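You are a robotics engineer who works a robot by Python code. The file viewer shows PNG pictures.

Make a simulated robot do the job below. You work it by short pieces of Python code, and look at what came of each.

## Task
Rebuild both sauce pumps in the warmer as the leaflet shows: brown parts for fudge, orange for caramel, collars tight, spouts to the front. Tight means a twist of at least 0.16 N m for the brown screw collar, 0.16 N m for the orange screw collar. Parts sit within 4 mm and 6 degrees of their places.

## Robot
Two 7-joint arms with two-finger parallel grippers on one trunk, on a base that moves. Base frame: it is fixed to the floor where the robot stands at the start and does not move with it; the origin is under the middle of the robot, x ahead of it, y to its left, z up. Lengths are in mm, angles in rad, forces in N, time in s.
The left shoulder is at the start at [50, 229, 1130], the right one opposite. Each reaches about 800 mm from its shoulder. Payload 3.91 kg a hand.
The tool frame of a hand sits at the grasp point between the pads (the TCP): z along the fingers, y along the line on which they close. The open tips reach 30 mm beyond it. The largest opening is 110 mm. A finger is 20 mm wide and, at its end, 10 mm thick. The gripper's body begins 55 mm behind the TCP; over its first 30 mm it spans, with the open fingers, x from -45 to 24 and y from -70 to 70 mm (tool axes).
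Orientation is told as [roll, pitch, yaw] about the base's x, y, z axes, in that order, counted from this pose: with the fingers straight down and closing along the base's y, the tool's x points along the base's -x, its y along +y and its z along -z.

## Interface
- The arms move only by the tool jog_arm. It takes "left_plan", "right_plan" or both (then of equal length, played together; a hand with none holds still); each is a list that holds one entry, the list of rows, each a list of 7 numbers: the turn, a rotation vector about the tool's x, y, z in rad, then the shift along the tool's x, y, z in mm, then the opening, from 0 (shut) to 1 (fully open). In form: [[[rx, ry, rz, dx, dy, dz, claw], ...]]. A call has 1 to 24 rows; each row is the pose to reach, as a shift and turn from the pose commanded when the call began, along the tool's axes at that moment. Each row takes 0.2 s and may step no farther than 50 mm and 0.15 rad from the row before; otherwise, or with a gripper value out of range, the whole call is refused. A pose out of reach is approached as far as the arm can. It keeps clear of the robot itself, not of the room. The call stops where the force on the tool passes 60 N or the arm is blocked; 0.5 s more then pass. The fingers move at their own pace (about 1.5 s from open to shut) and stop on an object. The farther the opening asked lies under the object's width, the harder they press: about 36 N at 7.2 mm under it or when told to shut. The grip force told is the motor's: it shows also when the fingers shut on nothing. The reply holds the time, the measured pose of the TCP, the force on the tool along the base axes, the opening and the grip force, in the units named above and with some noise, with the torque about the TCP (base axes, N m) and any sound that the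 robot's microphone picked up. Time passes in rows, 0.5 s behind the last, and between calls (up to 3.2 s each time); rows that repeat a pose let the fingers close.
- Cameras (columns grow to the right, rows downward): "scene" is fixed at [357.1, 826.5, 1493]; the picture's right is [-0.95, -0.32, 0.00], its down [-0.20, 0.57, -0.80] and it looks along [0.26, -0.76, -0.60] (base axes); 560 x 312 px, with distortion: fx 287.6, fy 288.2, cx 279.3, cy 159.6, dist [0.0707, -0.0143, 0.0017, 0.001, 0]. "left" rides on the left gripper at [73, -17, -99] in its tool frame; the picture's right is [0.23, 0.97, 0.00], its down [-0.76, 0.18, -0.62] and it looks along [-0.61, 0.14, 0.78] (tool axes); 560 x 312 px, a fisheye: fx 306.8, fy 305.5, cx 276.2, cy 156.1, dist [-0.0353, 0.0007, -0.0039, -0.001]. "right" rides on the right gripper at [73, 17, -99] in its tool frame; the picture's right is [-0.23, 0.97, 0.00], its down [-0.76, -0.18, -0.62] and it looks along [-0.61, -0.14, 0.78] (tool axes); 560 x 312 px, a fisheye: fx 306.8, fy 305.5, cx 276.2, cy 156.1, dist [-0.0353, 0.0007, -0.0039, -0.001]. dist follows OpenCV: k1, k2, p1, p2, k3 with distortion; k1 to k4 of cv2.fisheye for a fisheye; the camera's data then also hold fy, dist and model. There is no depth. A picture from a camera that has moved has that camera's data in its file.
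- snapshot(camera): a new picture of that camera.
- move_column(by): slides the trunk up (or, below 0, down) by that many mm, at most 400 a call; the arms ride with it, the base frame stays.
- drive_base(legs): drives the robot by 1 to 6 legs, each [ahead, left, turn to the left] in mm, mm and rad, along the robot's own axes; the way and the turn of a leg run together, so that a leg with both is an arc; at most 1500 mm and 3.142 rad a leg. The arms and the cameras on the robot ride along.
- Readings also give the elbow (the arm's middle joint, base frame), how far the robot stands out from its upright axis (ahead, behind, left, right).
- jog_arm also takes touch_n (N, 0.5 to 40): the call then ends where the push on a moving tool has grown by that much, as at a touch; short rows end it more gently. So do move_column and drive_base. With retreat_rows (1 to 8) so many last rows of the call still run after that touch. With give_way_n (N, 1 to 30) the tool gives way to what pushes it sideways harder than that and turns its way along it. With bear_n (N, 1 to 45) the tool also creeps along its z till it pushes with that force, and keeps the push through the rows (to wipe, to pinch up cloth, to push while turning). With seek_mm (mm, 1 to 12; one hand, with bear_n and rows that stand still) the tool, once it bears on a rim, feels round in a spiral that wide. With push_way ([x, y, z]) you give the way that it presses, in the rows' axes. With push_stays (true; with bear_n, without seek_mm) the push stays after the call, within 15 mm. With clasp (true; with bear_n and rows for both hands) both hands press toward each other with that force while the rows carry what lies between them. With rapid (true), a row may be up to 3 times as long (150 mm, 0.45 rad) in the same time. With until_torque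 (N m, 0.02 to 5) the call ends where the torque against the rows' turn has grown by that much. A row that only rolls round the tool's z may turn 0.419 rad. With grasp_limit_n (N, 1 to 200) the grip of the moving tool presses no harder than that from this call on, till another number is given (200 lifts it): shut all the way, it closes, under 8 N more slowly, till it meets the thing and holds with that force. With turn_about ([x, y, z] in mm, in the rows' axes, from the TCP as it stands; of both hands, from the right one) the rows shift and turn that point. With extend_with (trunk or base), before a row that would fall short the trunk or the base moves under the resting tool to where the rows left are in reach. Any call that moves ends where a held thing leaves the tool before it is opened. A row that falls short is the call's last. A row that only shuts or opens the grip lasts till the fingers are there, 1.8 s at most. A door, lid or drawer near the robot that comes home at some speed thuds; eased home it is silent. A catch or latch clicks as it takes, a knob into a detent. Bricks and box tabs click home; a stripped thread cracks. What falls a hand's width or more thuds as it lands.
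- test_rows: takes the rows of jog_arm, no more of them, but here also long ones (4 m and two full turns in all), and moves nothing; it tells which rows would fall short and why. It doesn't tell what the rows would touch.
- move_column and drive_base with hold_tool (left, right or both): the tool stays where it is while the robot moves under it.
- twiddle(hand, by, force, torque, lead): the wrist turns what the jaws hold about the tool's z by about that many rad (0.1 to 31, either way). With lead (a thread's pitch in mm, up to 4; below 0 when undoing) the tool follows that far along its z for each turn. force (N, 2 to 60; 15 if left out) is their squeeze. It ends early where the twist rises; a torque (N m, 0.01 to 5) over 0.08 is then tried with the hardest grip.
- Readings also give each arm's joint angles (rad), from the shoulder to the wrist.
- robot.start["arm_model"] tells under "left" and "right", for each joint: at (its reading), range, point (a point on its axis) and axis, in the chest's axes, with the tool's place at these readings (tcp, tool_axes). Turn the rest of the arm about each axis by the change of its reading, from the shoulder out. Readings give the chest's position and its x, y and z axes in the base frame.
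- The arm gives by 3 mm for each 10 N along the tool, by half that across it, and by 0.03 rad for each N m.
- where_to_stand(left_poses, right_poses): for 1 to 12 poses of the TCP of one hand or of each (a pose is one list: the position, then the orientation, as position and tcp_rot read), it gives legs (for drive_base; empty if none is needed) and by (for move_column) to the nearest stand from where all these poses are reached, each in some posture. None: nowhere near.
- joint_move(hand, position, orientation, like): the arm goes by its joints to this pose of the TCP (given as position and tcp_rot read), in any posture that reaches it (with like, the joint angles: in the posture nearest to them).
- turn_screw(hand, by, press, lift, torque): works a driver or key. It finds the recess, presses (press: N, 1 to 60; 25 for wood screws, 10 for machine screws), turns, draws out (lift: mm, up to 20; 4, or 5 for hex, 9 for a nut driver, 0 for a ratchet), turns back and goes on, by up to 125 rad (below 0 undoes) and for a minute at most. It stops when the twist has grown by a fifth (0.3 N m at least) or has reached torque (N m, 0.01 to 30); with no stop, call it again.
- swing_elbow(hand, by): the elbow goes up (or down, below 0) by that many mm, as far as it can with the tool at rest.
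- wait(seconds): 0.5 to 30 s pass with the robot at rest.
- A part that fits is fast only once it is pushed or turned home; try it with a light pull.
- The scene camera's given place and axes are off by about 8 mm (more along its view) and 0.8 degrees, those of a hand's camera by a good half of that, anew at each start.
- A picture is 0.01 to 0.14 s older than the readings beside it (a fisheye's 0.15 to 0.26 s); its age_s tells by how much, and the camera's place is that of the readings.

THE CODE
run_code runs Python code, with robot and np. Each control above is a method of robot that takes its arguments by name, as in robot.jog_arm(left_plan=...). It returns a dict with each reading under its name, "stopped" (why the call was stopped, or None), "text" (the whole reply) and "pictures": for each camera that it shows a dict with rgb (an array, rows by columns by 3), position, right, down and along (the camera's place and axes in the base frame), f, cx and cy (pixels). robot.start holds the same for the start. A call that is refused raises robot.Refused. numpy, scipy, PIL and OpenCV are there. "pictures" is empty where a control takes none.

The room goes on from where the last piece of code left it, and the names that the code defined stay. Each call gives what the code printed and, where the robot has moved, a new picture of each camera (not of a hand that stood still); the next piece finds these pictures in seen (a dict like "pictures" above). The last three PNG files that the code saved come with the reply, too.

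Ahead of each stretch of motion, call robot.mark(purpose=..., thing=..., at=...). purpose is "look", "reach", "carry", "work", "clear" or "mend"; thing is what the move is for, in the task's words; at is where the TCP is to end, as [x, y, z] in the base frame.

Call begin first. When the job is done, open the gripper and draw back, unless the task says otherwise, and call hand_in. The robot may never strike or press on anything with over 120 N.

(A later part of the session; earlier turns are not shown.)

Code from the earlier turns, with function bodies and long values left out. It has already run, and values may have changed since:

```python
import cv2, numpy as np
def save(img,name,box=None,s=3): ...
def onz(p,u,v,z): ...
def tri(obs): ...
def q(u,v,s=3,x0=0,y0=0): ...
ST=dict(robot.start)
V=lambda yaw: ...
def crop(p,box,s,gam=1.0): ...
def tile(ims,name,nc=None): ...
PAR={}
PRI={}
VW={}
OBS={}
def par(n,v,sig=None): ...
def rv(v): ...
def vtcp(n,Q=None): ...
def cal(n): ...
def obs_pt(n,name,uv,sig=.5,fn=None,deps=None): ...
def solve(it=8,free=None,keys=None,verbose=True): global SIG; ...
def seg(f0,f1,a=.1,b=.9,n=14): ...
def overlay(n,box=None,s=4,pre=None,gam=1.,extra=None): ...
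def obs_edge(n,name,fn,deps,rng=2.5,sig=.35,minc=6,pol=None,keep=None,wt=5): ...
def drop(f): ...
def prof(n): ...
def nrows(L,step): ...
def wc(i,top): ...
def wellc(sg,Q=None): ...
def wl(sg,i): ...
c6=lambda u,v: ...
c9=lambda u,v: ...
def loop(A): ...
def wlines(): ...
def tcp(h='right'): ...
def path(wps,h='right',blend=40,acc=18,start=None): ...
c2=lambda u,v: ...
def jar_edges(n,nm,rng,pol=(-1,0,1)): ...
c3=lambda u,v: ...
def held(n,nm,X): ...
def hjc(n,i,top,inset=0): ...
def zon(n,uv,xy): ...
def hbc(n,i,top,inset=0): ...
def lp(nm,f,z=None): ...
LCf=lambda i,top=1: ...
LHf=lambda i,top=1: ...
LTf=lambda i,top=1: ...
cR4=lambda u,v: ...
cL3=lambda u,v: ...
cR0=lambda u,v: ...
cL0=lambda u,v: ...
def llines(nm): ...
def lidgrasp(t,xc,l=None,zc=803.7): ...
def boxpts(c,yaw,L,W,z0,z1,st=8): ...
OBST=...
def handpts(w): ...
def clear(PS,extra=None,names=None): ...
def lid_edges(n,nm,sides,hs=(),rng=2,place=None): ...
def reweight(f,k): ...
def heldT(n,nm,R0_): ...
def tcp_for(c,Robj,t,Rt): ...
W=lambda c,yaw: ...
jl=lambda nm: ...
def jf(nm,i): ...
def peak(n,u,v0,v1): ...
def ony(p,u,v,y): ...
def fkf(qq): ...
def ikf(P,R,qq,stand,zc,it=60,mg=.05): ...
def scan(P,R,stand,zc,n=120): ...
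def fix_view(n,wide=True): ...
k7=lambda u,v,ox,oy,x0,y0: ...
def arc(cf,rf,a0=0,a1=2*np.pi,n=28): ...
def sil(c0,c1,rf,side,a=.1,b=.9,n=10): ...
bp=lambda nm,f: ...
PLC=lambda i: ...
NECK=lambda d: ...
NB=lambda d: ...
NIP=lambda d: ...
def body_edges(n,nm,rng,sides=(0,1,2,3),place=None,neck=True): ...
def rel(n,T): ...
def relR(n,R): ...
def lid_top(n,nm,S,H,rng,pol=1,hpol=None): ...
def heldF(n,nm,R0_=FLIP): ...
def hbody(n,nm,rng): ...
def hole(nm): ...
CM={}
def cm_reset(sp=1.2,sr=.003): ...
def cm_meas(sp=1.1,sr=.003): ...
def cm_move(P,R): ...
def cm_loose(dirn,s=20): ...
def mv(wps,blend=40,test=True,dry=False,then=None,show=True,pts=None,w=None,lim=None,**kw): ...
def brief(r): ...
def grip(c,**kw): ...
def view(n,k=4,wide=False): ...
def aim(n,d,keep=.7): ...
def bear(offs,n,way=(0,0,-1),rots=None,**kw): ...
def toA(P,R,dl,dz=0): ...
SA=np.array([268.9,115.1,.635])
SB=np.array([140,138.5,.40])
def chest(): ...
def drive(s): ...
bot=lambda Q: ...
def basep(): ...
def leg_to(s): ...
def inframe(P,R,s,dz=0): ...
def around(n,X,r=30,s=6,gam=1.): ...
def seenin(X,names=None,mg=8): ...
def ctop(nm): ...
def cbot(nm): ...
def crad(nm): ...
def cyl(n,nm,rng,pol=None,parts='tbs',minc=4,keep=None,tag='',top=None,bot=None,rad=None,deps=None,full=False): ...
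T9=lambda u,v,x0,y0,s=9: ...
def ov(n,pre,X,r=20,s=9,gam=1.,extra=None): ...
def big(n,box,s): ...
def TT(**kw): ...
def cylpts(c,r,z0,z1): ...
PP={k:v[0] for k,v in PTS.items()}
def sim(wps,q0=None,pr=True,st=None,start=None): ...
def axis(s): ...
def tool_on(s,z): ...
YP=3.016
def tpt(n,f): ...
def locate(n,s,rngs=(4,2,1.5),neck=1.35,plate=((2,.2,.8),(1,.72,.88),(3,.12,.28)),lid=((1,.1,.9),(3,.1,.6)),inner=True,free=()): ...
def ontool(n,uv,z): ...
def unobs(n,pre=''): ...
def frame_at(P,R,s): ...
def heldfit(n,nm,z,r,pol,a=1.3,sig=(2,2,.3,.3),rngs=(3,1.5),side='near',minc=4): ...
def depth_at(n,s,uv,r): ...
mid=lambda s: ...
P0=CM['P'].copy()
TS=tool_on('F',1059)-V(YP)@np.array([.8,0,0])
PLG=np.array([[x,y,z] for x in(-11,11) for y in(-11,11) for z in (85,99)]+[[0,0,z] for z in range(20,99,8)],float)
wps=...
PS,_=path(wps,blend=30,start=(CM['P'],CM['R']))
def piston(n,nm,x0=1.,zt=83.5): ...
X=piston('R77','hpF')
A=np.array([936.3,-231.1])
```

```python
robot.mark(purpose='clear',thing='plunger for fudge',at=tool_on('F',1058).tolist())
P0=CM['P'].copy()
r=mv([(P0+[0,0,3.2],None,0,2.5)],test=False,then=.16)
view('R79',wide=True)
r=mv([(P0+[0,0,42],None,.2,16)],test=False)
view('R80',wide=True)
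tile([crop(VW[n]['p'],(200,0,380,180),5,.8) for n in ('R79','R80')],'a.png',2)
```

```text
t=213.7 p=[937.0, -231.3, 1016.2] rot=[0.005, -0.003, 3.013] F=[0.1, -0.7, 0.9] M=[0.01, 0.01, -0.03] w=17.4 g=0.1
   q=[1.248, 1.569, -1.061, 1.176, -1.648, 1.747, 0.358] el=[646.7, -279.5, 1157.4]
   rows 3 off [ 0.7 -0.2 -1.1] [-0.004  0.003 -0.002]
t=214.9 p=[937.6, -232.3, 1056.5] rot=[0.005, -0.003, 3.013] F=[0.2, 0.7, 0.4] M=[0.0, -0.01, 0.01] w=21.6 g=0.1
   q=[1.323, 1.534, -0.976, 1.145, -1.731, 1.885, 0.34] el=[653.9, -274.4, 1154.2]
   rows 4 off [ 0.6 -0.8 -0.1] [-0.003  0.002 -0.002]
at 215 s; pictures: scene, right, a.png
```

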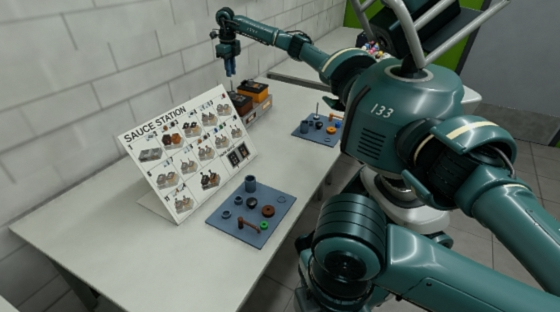

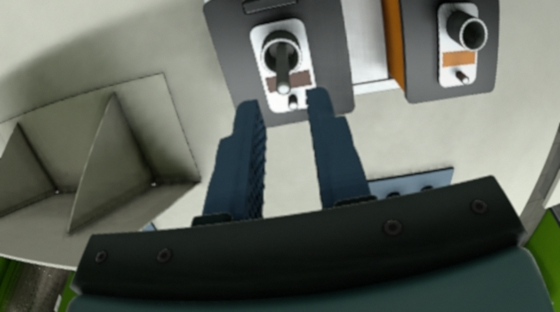

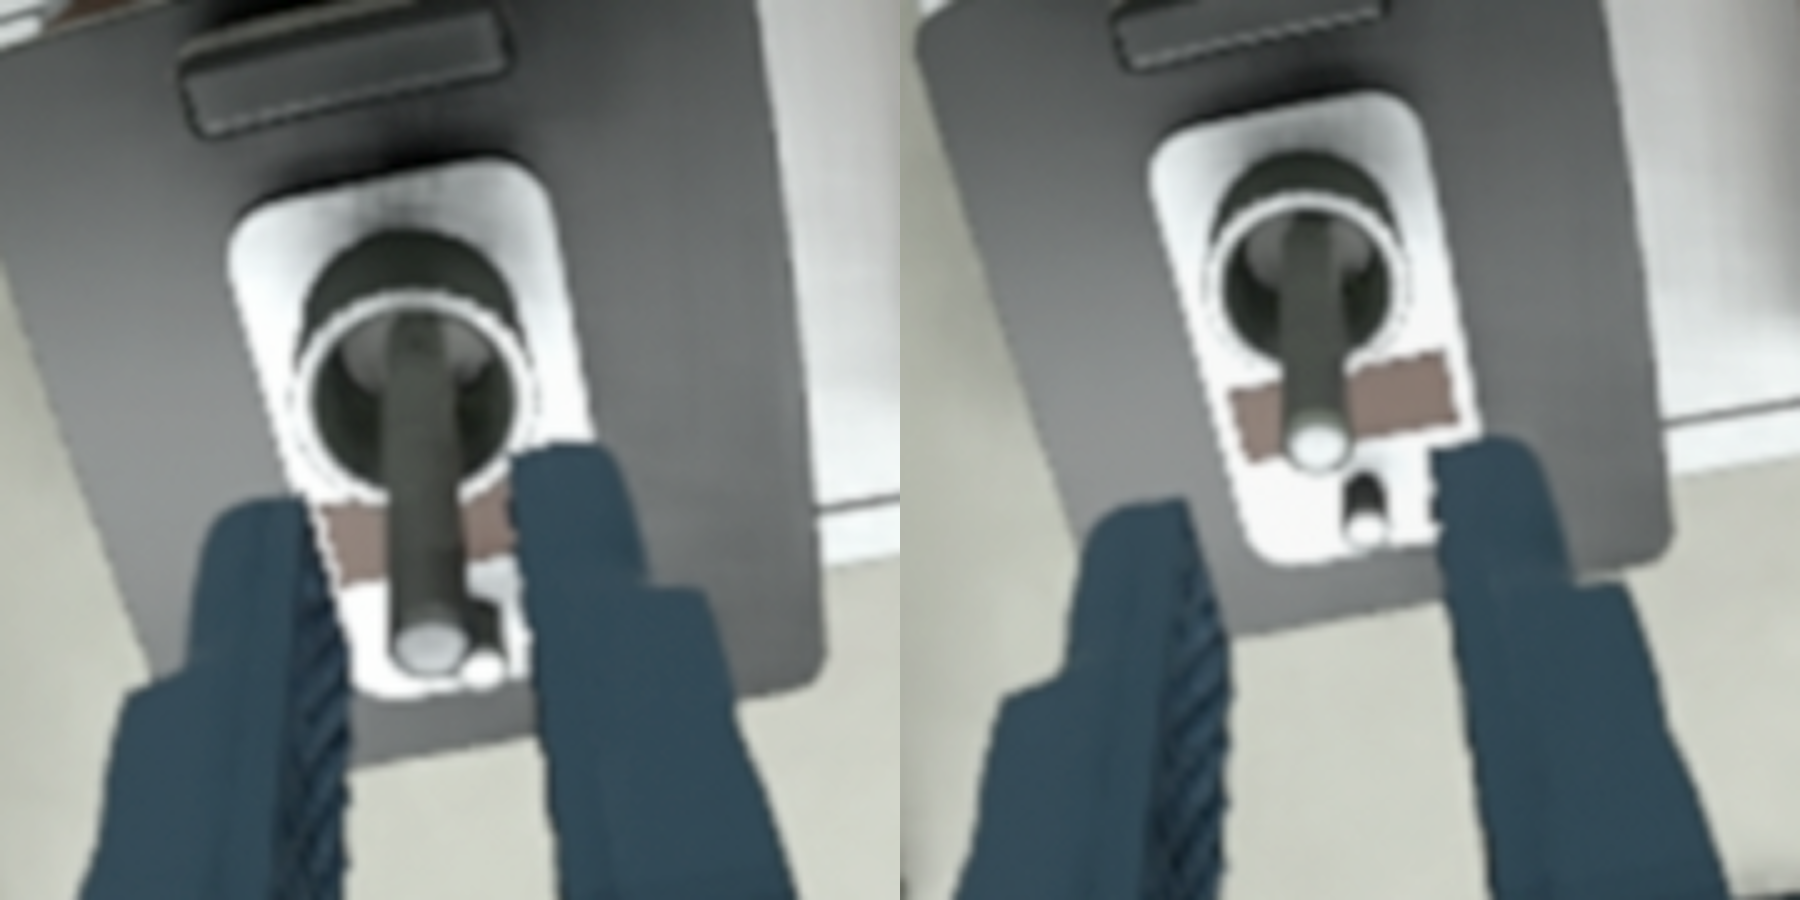

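```python
for n in ('R79','R80'): locate(n,'F',neck=1.4,rngs=(4,2.5,1.5),lid=((1,.3,.9),(3,.1,.55)))
print(tri([(cal('R79'),*q(430,648,5,200,0)),(cal('R80'),*q(1320-900,446,5,200,0))]))
OBST['rodF']=cylpts(axis('F'),5,950,1006)
robot.mark(purpose='reach',thing='plunger for caramel',at=[581.7,-380.9,901])
Pa,Ra=inframe(np.r_[PAR['oC'][:2],945],V(2.96),SB);print(Pa);P0=CM['P'].copy()
wps=[([840,-268,1035],None,.24,47),(Pa,Ra,.24,47)]
PS,_=path(wps,start=(CM['P'],CM['R']));clear(PS,names=['rodF','lidF','lidC','pumpF','pumpC','warmer'])
r=mv(wps,lim=12)
if not r['stopped']:
    drive(SB);view('R81');save(crop(VW['R81']['p'],(100,0,460,200),5,1.),'a.png',s=1)
```

```text
R79 view shift [-0.626  0.134 -0.964  0.001 -0.    -0.001] true tcp [ 936.41 -231.28 1015.79]
R80 view shift [-0.886  0.391 -1.174  0.002  0.    -0.   ] true tcp [ 935.98 -231.51 1054.92]
(array([ 937.6, -231.9, 1004. ]), [0.1, 0.1])
[ 819.50158838 -289.48942606  945.        ]
8 {'warmer': (49, 7), 'lidF': (26, 5), 'lidC': (21, 5), 'pumpF': (69, 1), 'pumpC': (76, 7), 'rodF': (17, 0)}
t=216.9 p=[818.2, -290.3, 944.7] rot=[0.0, 0.002, -3.089] F=[-0.2, -0.3, -0.6] M=[-0.05, 0.02, -0.01] w=25.6 g=0.0
   q=[1.26, 2.019, -1.475, 1.62, -1.443, 1.379, 0.175] el=[525.9, -340.4, 1189.5]
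   rows 8 off [-0.9 -0.7 -0.5] [ 0.001 -0.001  0.003]
t=218.6 p=[578.7, -384.7, 945.3] rot=[-0.001, 0.001, 2.96] F=[0.3, -0.8, 0.4] M=[0.01, 0.0, 0.02] w=25.6 g=0.0
   q=[1.26, 2.019, -1.473, 1.621, -1.443, 1.379, 0.176] el=[281.5, -361.3, 1189.8]
   base [140.0, 139.6, 0.398] (array([ 139.1,  138.5, 1150.7]), 0.3970526717022178)
at 219 s; pictures: scene, right, left, a.png
```

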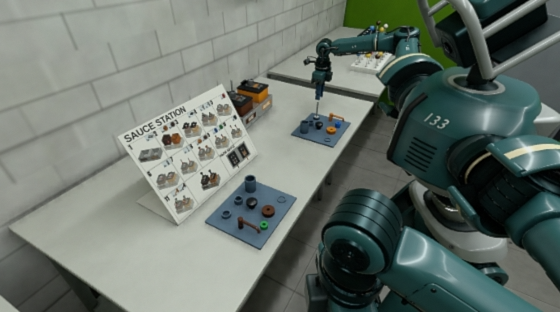

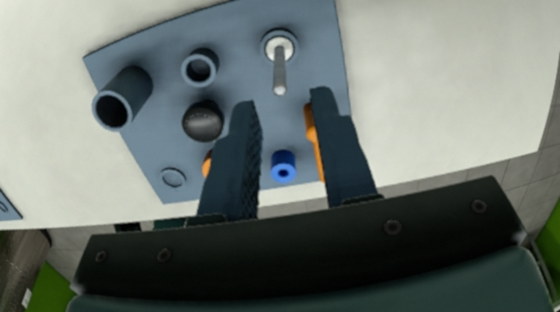

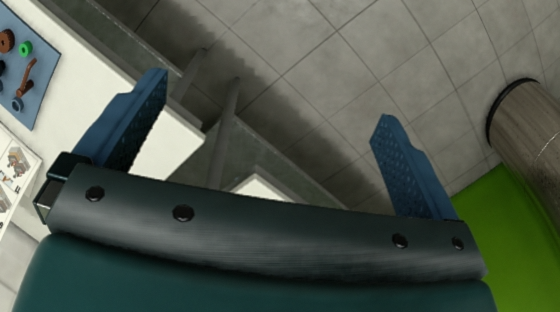

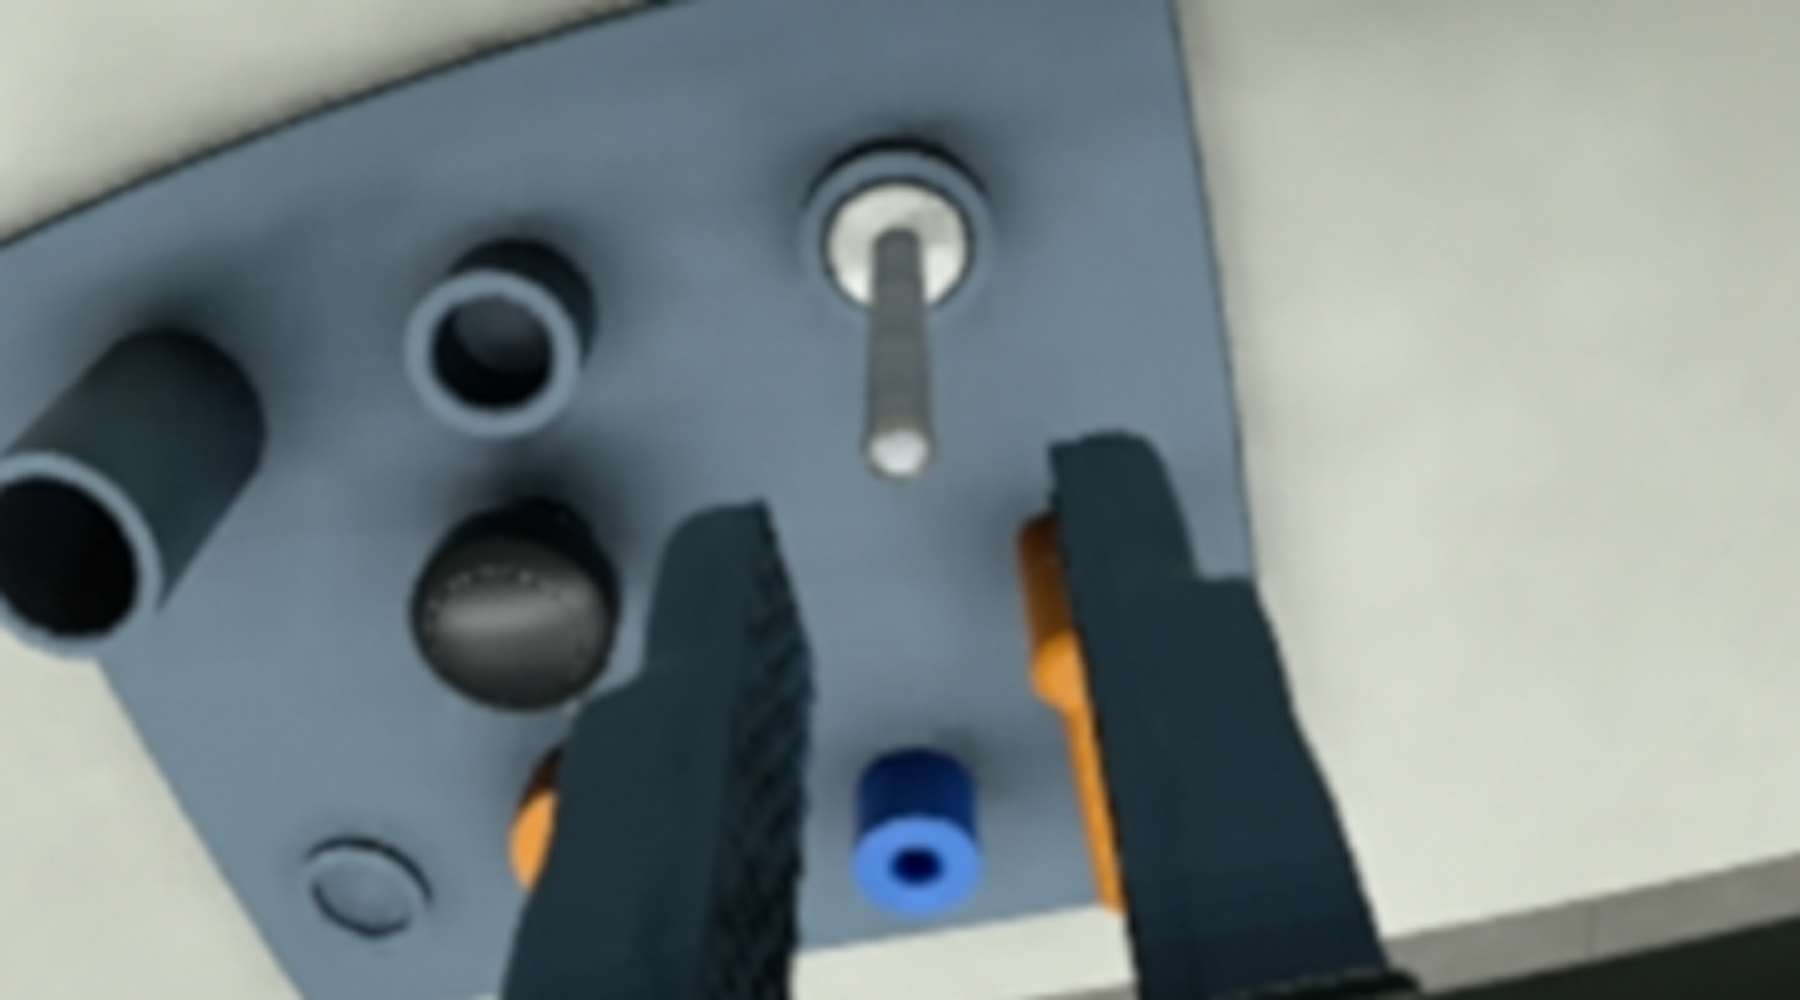

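```python
X=onz(cal('R81'),*q(899,453,5,100,0),890.3);print(X,vtcp('R81')[0],CM['P'])
T=np.r_[.7*PAR['oC'][:2]+.3*X[:2],901.];A=aim('R81',T-vtcp('R81')[0],.4);print(A)
mv([(A+[0,0,22],V(2.96),.2,20),(A,None,.16,12)],blend=10,then=0.)
robot.mark(purpose='carry',thing='plunger for caramel',at=tool_on('C',1018).tolist())
OBST.pop('plungerC');P0=CM['P'].copy()
Pa,Ra=inframe(tool_on('C',1064)-V(YP)@np.array([.8,0,0]),V(YP),SA)
wps=[(P0+[0,0,10],None,0,8),(P0+[0,0,60],None,0,30),(P0+[35,-55,130],None,0,47),(Pa,Ra,0,47)]
if 5<ST['right_gripper_width']<8.5:
    r=mv(wps,blend=25,lim=15,pts=PLG,w=8);view('R82')
    if not r['stopped'] and r['right_gripper_width']>5:
        drive(SA);view('R83',wide=True);tile([crop(VW[n]['p'],(200,0,380,180),5,1.) for n in ('R82','R83')],'a.png',2)
```

```text
[ 579.36947557 -381.1579276   890.3       ] [ 579.03162915 -383.78635067  944.77958512] [ 579.81700703 -383.34216632  945.26961915]
[ 581.3196892  -380.79607345  901.19601362]
t=221.0 p=[581.3, -380.9, 901.2] rot=[-0.001, -0.002, 2.959] F=[-1.3, -0.3, -0.6] M=[-0.02, 0.04, -0.02] w=6.8 g=36.0
   q=[1.232, 1.974, -1.583, 1.6, -1.442, 1.246, 0.183] el=[296.3, -363.3, 1185.1]
   rows 6 off [-0.   0.  -0.1] [ 0.001  0.002 -0.001]
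t=223.3 p=[647.6, -497.4, 1063.8] rot=[0.002, 0.0, 2.783] F=[-0.4, -0.1, -0.4] M=[-0.03, 0.06, -0.03] w=6.8 g=35.6
   q=[1.237, 1.543, -0.637, 0.679, -2.066, 1.923, -0.202] el=[415.2, -329.4, 1159.7]
   rows 10 off [-1.3 -0.3 -0.7] [-0.002 -0.001  0.004]
t=225.0 p=[913.7, -381.9, 1062.0] rot=[0.002, 0.003, 3.018] F=[0.1, 0.3, -0.3] M=[-0.02, -0.01, 0.03] w=6.8 g=36.2
   q=[1.239, 1.539, -0.637, 0.677, -2.072, 1.922, -0.206] el=[647.8, -271.7, 1156.4]
   base [271.0, 117.7, 0.633] (array([ 271.6,  116.9, 1148.8]), 0.6307005278569496)
at 225 s; pictures: scene, right, left, a.png
```

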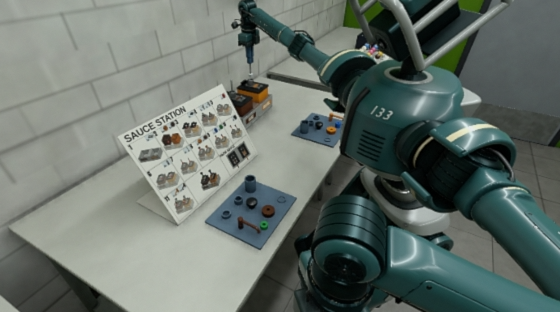

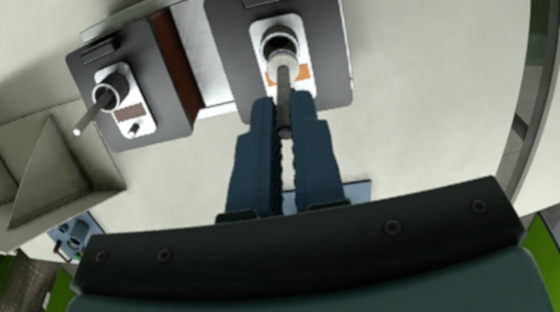

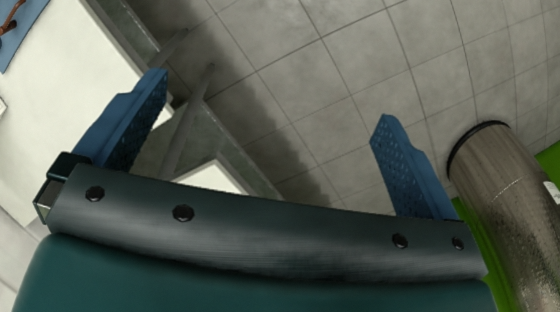

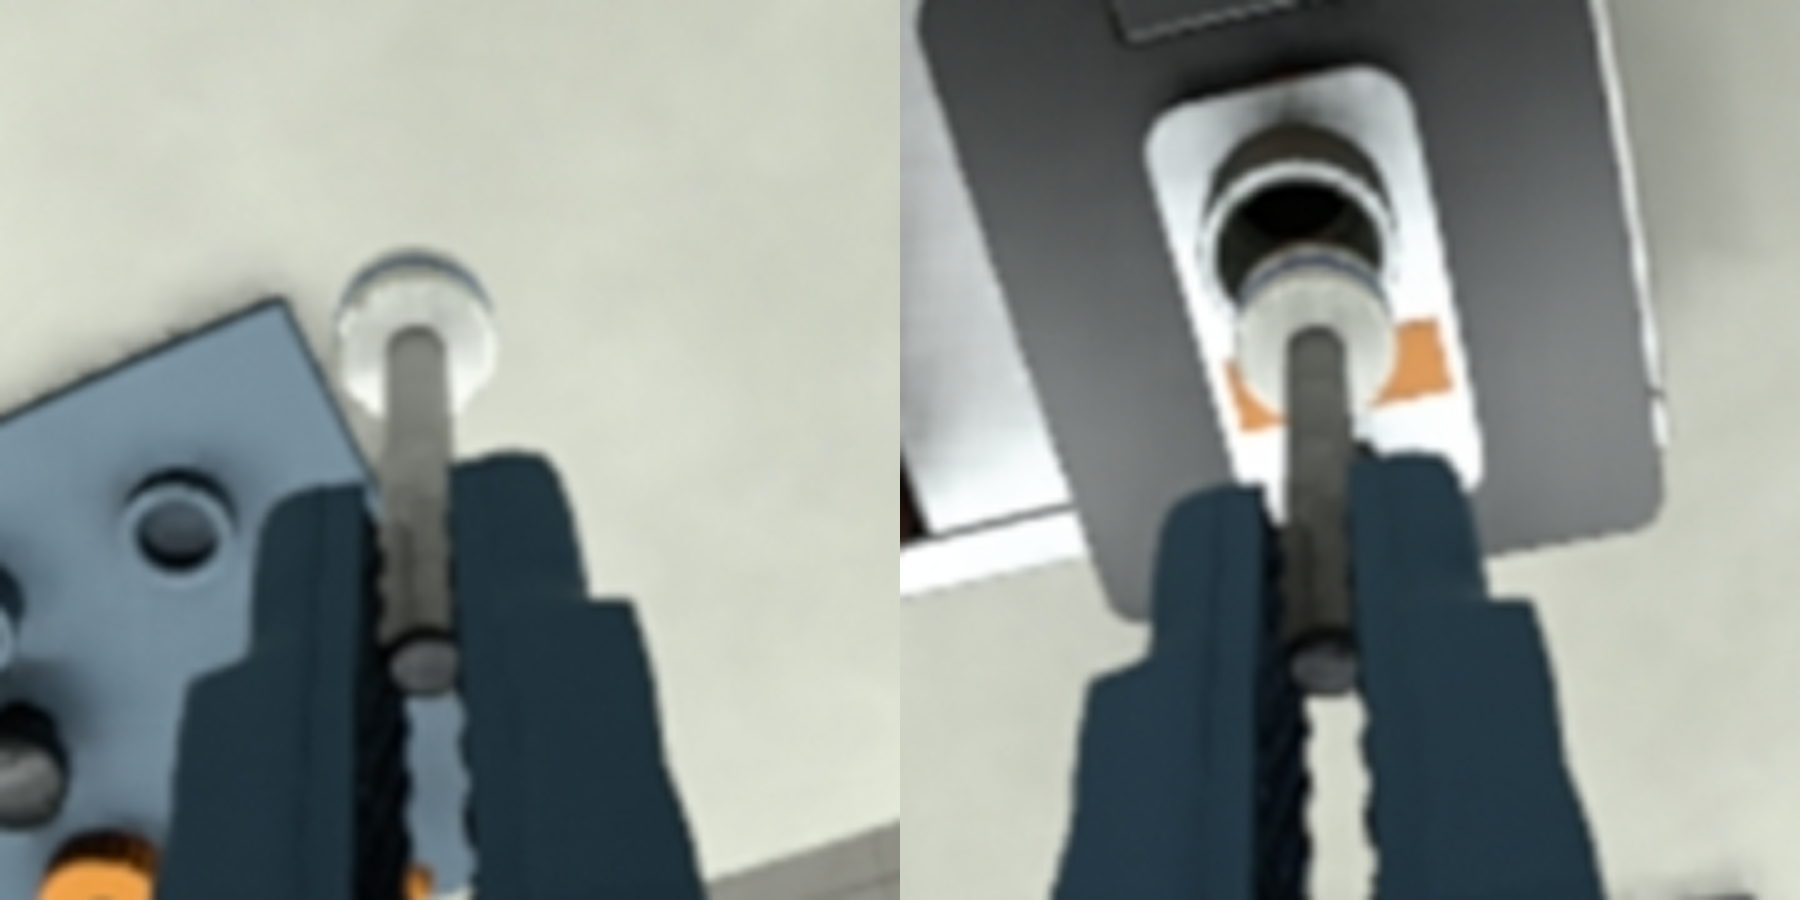

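```python
locate('R83','C',neck=1.5,lid=((1,.1,.5),(3,.1,.55)),rngs=(4,2.5,1.5))
X=piston('R83','hpC',0.);print(X,axis('C')-X,tcp()[0],CM['P'])
save(overlay('R83',(240,10,320,90),11),'a.png',s=1)
```

```text
R83 view shift [-1.887e+00 -9.210e-01  4.120e-01  0.000e+00  1.000e-03 -0.000e+00] true tcp [ 912.33 -383.18 1062.29]
[ 7.000e-02 -4.100e-01  8.346e+01  1.045e+01  1.227e+01] [0.29 0.1  0.69 0.08 0.52]
[ 912.51753165 -383.14736243  966.56502907] [  3.45283894   0.66065857 -16.9544948 ] [ 914.13662031 -381.94694623 1061.85606632] [ 915.05697281 -381.48096064 1062.41944595]
at 225 s; pictures: a.png
```

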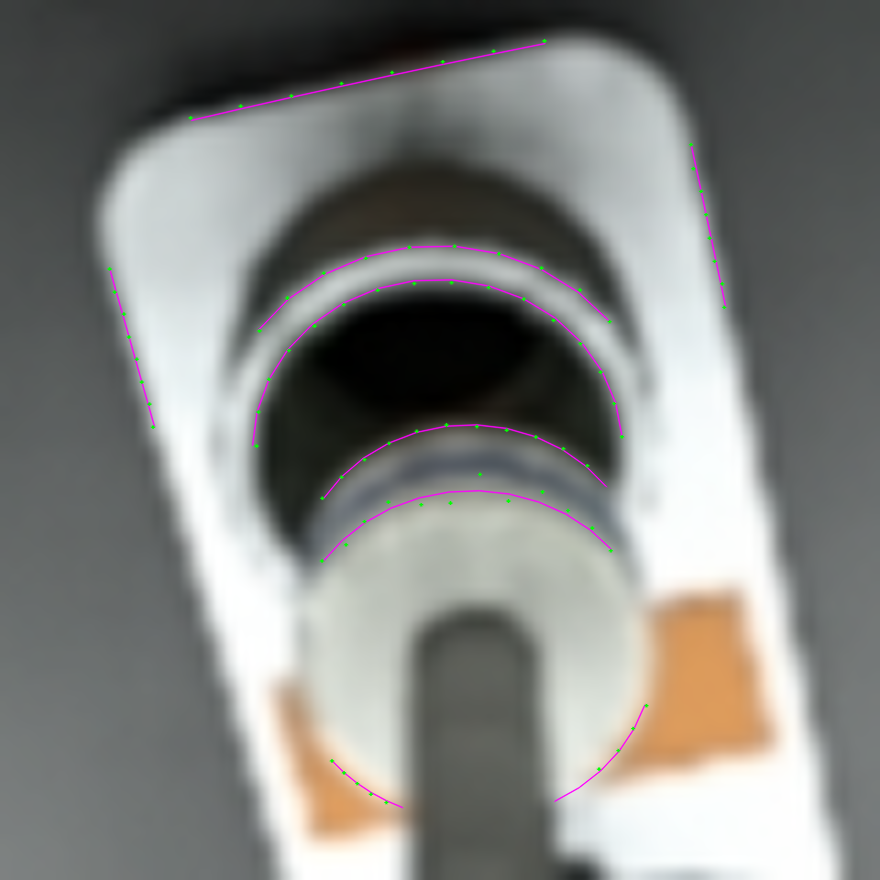

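```python
h=PAR['hpC'];T=tool_on('C',1050)-V(YP)@np.array([h[0],h[1],0]);print(T)
A=T+[.5,.2,0]
r=mv([(A,V(YP),0,6)],test=False)
view('R84',wide=True);locate('R84','C',neck=1.0,lid=((1,.1,.5),(3,.1,.55)),rngs=(3,1.5),inner=False)
X=tpt('R84',lambda Q:[h[0],h[1],96.5])(PAR);print(X,axis('C')-X,tcp()[0],CM['P'])
save(overlay('R84',(240,10,320,90),11),'a.png',s=1)
```

```text
[ 915.85441288 -382.88312556 1050.        ]
t=226.5 p=[914.3, -384.3, 1050.0] rot=[0.002, 0.003, 3.018] F=[0.3, 0.7, 0.7] M=[0.03, 0.0, -0.03] w=6.8 g=36.3
   q=[1.175, 1.564, -0.679, 0.682, -1.974, 1.871, -0.19] el=[646.3, -278.3, 1156.3]
   rows 3 off [-1.7 -1.7 -0.3] [-0.003 -0.002  0.001]
R84 view shift [-0.196  0.153 -0.442 -0.     0.001 -0.001] true tcp [ 914.69 -384.39 1049.43]
[ 914.93578591 -384.34983003  952.926487  ] [ 1.03458468  1.86312617 -3.31595273] [ 914.60535018 -384.41838406 1049.74645175] [ 915.72682808 -383.27980965 1049.93782068]
at 227 s; pictures: scene, right, a.png
```

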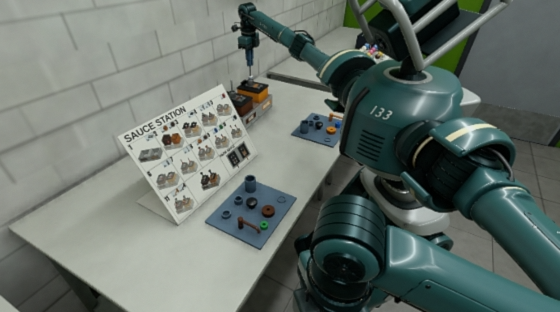

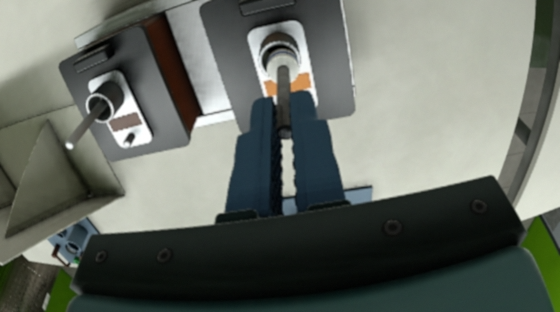

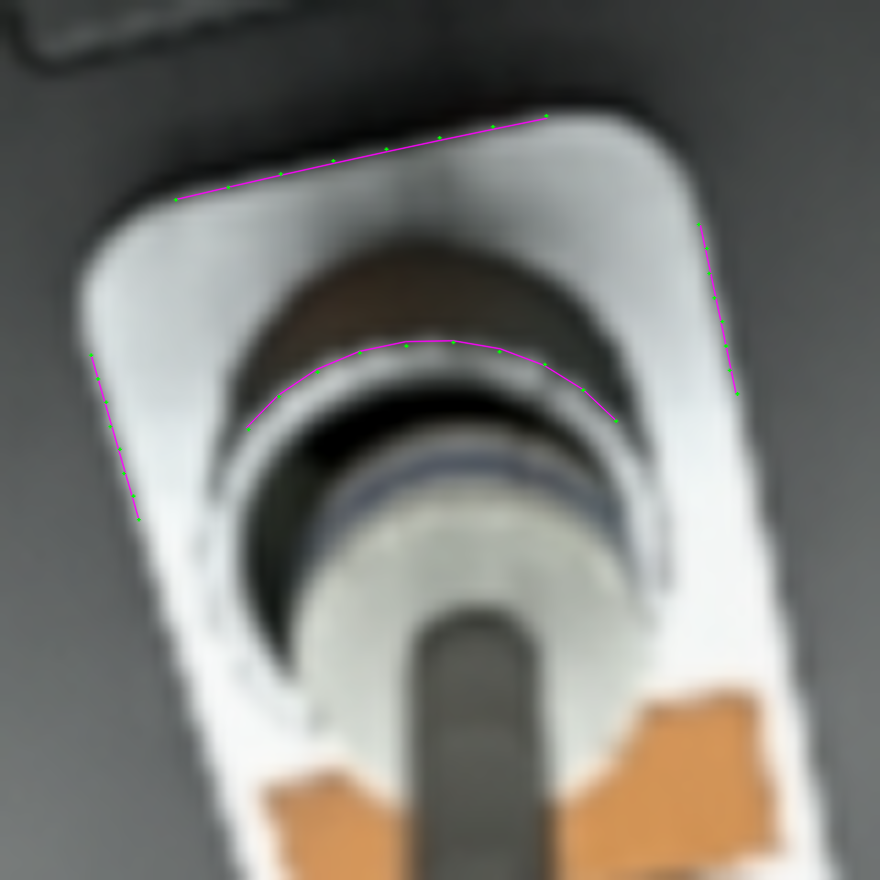

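```python
A=CM['P'][:2]+[1.0,2.0]
r=mv([([*A,1049.5],None,0,2),([*A,1040],None,0,4),([*(A-[.3,.5]),1016],None,0,7)],blend=.5,touch_n=3,test=False)
view('R85',wide=True);save(crop(VW['R85']['p'],(200,0,380,180),5,.8),'a.png',s=1)
```

```text
t=228.6 p=[915.1, -383.0, 1016.9] rot=[0.002, 0.003, 3.018] F=[0.2, 0.0, -1.0] M=[0.01, 0.03, 0.0] w=6.8 g=36.2
   q=[1.045, 1.634, -0.853, 0.745, -1.695, 1.723, -0.131] el=[634.1, -287.1, 1164.8]
   rows 8 off [-1.5 -0.9  0.5] [-0.002 -0.001  0.001]
at 229 s; pictures: scene, right, a.png
```

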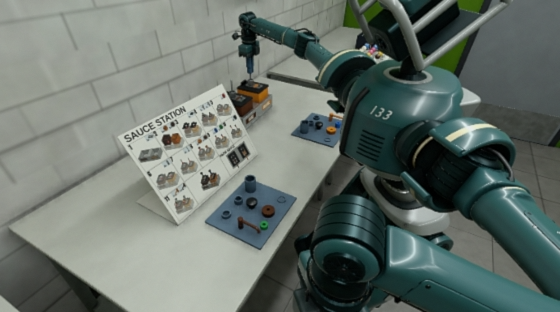

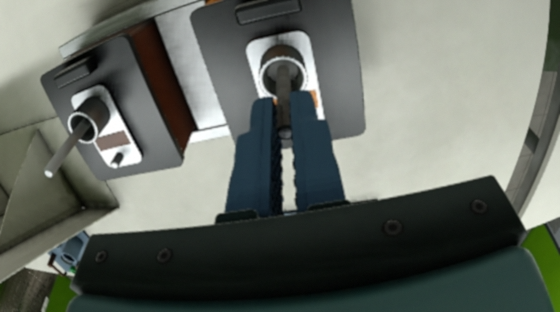

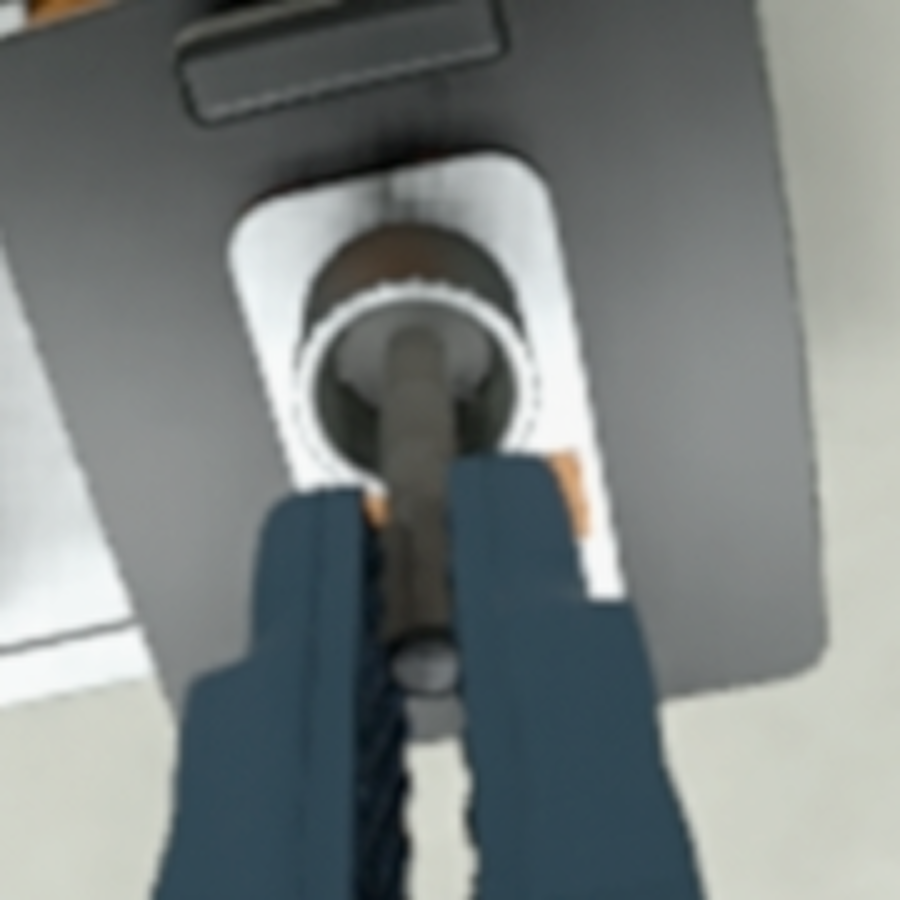

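```python
robot.mark(purpose='clear',thing='plunger for caramel',at=tool_on('C',1056).tolist())
P0=CM['P'].copy();grip(.16);view('R86',wide=True)
r=mv([(P0+[0,0,40],None,.24,16)],test=False)
view('R87',wide=True)
tile([crop(VW[n]['p'],(200,0,380,180),5,.8) for n in ('R86','R87')],'a.png',2)
tile([around(n,[937,-231.5,1000],20,9) for n in ('R83','R84','R85','R86','R87')],'b.png',5)
print(PAR['ltab'],PAR['ldim'])
```

```text
grip w 17.8 g 0.0 F [-0.6, 0.4, -0.5] 
t=230.8 p=[914.4, -382.5, 1056.1] rot=[0.0, 0.003, 3.016] F=[0.0, 0.5, -0.5] M=[0.0, -0.01, 0.02] w=26.0 g=0.0
   q=[1.168, 1.56, -0.637, 0.691, -1.998, 1.892, -0.187] el=[644.3, -274.3, 1159.2]
   rows 5 off [-1.4 -0.2 -0.3] [ 0.    -0.003  0.001]
[50.9338836  10.77116021 35.90720921 16.21819182] [124.  104.   13.5   6. ]
at 231 s; pictures: scene, right, a.png, b.png
```

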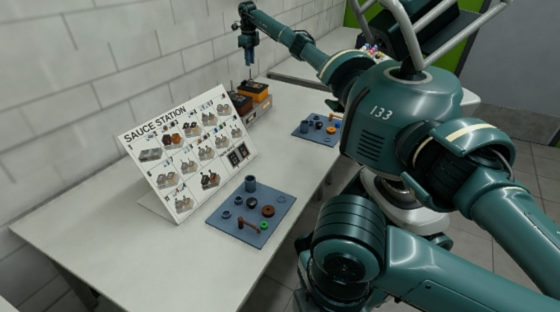

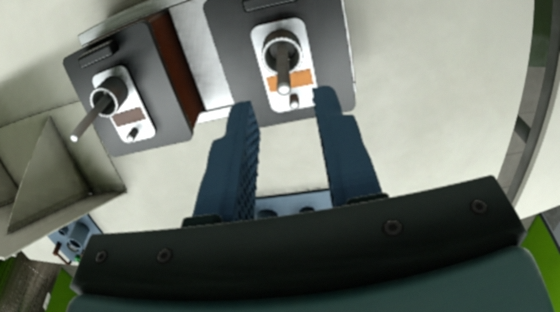

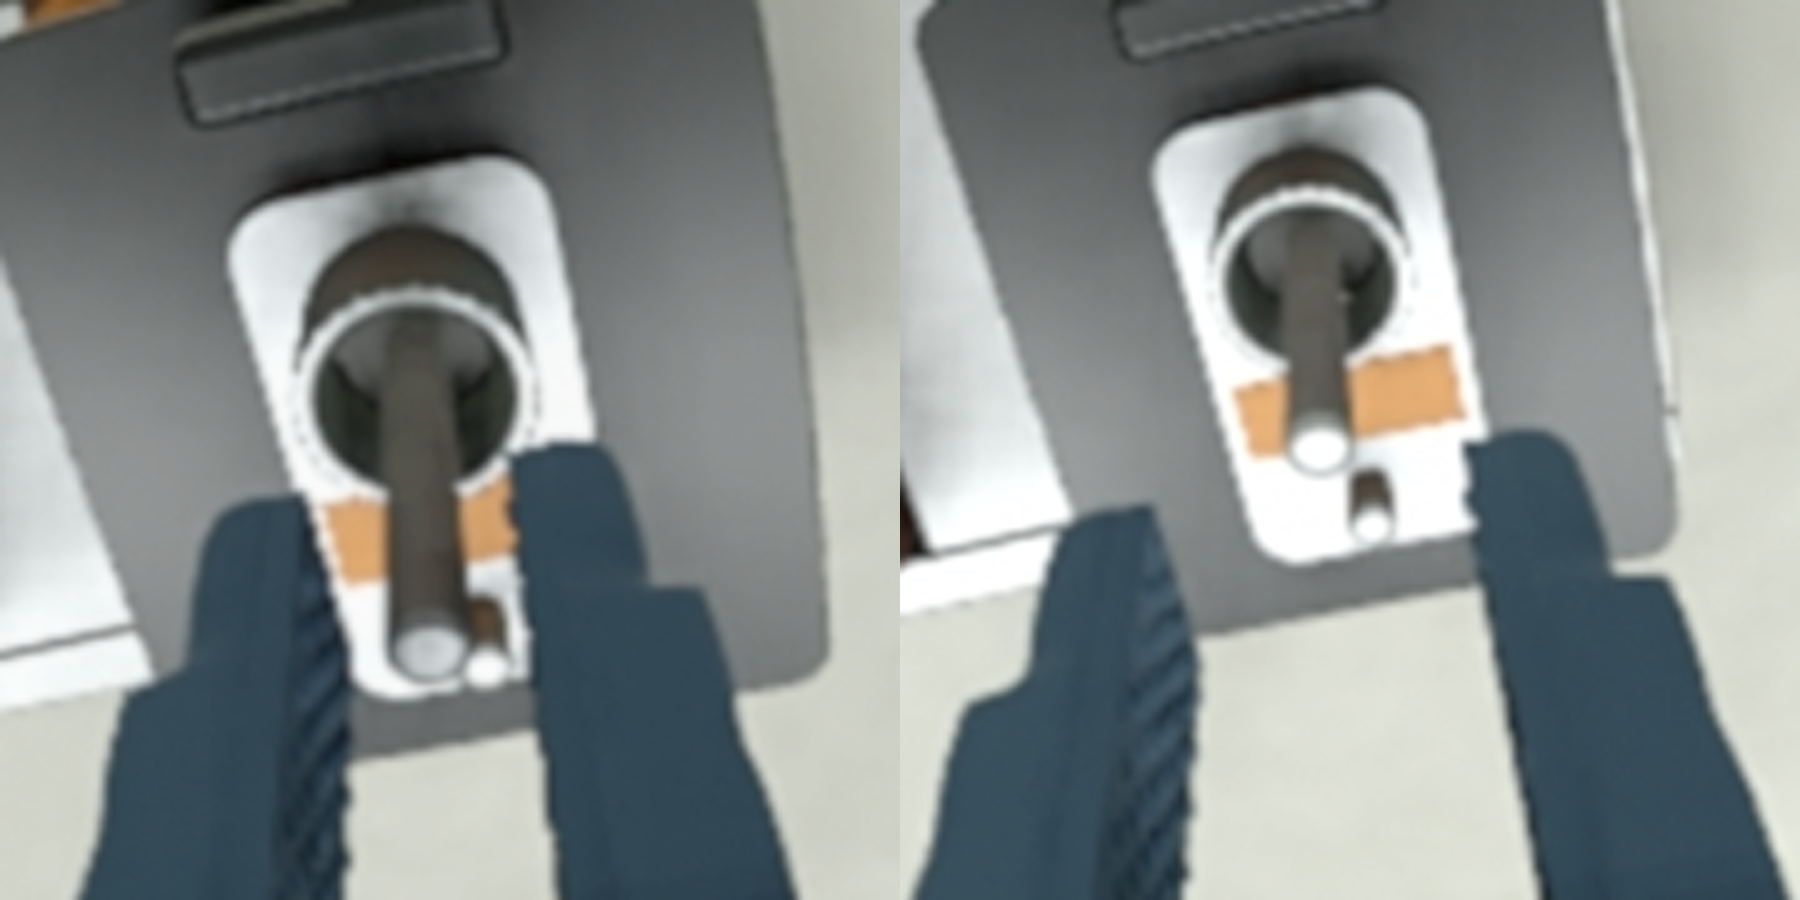

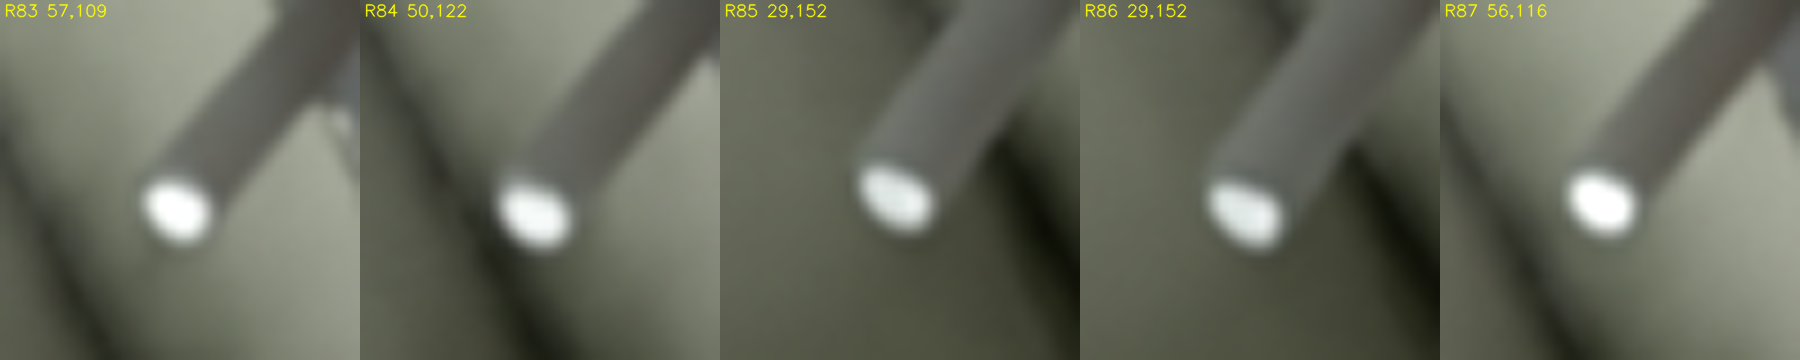

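```python
for n in ('R86','R87'): locate(n,'C',neck=1.4,rngs=(4,2.5,1.5),lid=((1,.1,.5),(3,.1,.55)))
for rng in (2.5,1.5):
    for n in ('R83','R84','R86','R87'):
        obs_edge(n,'pFin',arc(bp('pF',NECK),lambda Q:Q['bdim'][1],-1.6,1.6,16),['pF','bdim'],rng,pol=1,wt=6)
        for i,a,b in ((0,.2,.8),(1,.12,.88)): obs_edge(n,'pFp%d'%i,seg(bp('pF',PLC(i)),bp('pF',PLC((i+1)%4)),a,b),['pF','bdim'],rng,pol=-1,minc=5)
    solve(free=['v_R83','v_R84','v_R86','v_R87'],verbose=False)
par('tF',[937.6,-231.9,1004]);par('tC',[916,-382.5,1004])
for n,uv in {'R79':q(430,648,5,200,0),'R80':q(420,446,5,200,0),'R83':T9(177,210,57,109),'R84':T9(535,215,50,122),'R86':T9(1246,215,29,152),'R87':T9(1602,204,56,116)}.items(): obs_pt(n,'tF',uv,.4)
for n,uv in {'R86':q(430,650,5,200,0),'R87':q(421,447,5,200,0)}.items(): obs_pt(n,'tC',uv,.4)
solve(free=['tF'],verbose=False);PRI['tC']=(np.array([916,-382.5,PAR['tF'][2]-.5]),np.array([10,10,.7]));solve(free=['tC'],verbose=False)
print(PAR['tF'].round(2),PAR['tC'].round(2),axis('F').round(2),axis('C').round(2));print([OBS[(n,'tF')][1](PAR).round(1) for n in ('R79','R80','R83','R84','R86','R87')])
for s,vs in (('F',['R4','R6','R35','R54','R55','R70','R76']),('C',['R0','R14','R15','R59','R60','R64','R65'])):
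    par('c'+s,[*PP['col'+s],20.5,18.5],[3,3,2,2,1]);par('ch'+s,[4.6],[1])
    for rng in (2.5,1.5):
        for n in vs:
            obs_edge(n,'c'+s+'h',arc(ctop('c'+s),lambda Q,s=s:Q['ch'+s][0],n=14),['c'+s,'ch'+s],rng,pol=1,minc=8,wt=8)
            if n not in ('R65','R76'): obs_edge(n,'c'+s+'t',arc(ctop('c'+s),crad('c'+s),1.9,2*np.pi-1.9,16),['c'+s],rng,pol=(-1,0,1),minc=4,wt=5)
        solve(free=['c'+s,'ch'+s],verbose=False)
    print(PAR['c'+s].round(2),PAR['ch'+s].round(2))
tile([ov(n,'cF',PAR['cF'][:3],45,4) for n in ['R6','R35','R54','R55','R70']]+[ov(n,'cC',PAR['cC'][:3],45,4) for n in ['R14','R15','R59','R60','R64']],'a.png',5)
```

```text
R86 view shift [-5.900e-02  5.800e-02 -1.207e+00  0.000e+00  0.000e+00 -1.000e-03] true tcp [ 914.86 -382.52 1015.18]
R87 view shift [ 0.031 -0.571 -0.091 -0.001  0.001  0.   ] true tcp [ 914.55 -382.6  1055.59]
[ 936.93 -231.66 1002.85] [ 915.21 -383.   1002.26] [ 936.83 -230.92  950.16] [ 915.97 -382.49  949.61]
[array([ 0.6, -0.1]), array([-0.6,  0.8]), array([-0.1,  0. ]), array([-0.3, -0.6]), array([-0.4, -0.1]), array([ 0.6, -0. ])]
[586.07 255.55 822.03  19.74  18.5 ] [4.71]
[ 491.02 -283.61  821.75   20.47   18.5 ] [4.61]
at 231 s; pictures: a.png
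```

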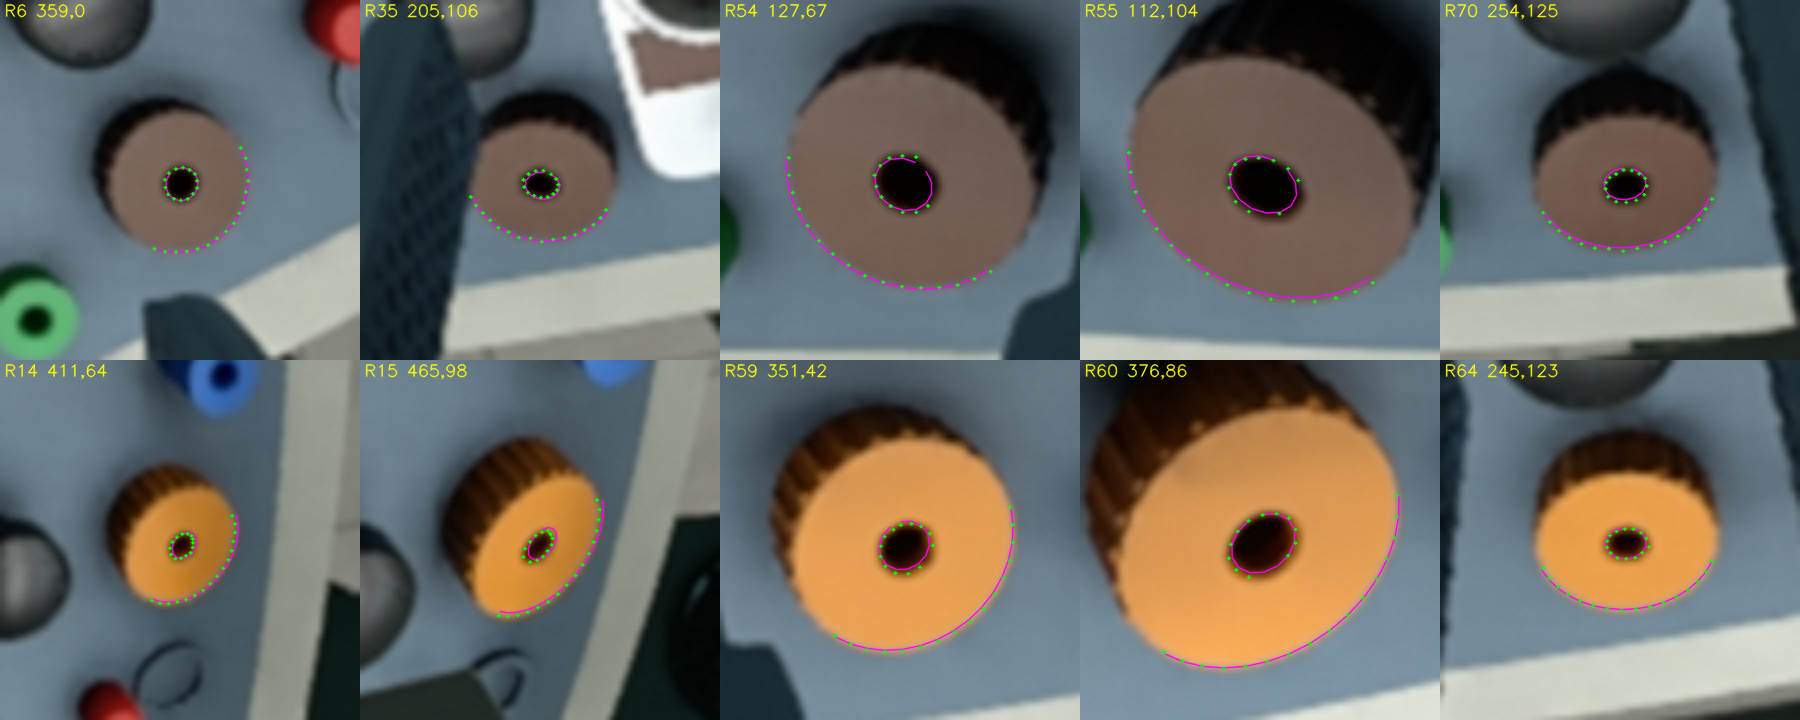

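```python
OBST['rodC']=cylpts(axis('C'),5,950,1004)
robot.mark(purpose='reach',thing='orange screw collar',at=[491,-283.6,840])
Pa,Ra=inframe(np.r_[PAR['cC'][:2],900],V(2.96),SB);print(Pa);P0=CM['P'].copy()
wps=[([835,-320,1040],None,.36,47),(Pa,Ra,.5,47)]
PS,_=path(wps,start=(CM['P'],CM['R']));clear(PS,names=['rodF','rodC','lidF','lidC','warmer','leaf'])
r=mv(wps,lim=12)
if not r['stopped']:
    drive(SB);view('R88');save(crop(VW['R88']['p'],(100,0,460,200),5,1.),'a.png',s=1)
```

```text
[ 710.15765029 -213.6056833   900.        ]
11 {'leaf': (128, 10), 'warmer': (94, 5), 'lidF': (68, 4), 'lidC': (65, 4), 'rodF': (84, 5), 'rodC': (20, 0)}
t=233.6 p=[710.5, -214.7, 899.9] rot=[0.001, 0.003, -3.092] F=[-0.7, 0.1, -0.6] M=[0.0, -0.02, -0.03] w=55.4 g=0.1
   q=[1.185, 2.232, -1.628, 2.168, -1.578, 1.138, 0.511] el=[465.8, -342.1, 1216.8]
   rows 11 off [-0.8 -0.5  0.1] [-0.001 -0.002  0.001]
t=235.3 p=[490.5, -285.0, 900.2] rot=[0.002, 0.001, 2.959] F=[0.1, 0.0, -0.2] M=[0.0, -0.01, -0.02] w=55.4 g=0.1
   q=[1.185, 2.232, -1.627, 2.166, -1.578, 1.138, 0.511] el=[225.8, -352.4, 1214.3]
   base [140.8, 138.8, 0.401] (array([ 141.5,  138.2, 1151.9]), 0.3991142362004767)
at 235 s; pictures: scene, right, left, a.png
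```

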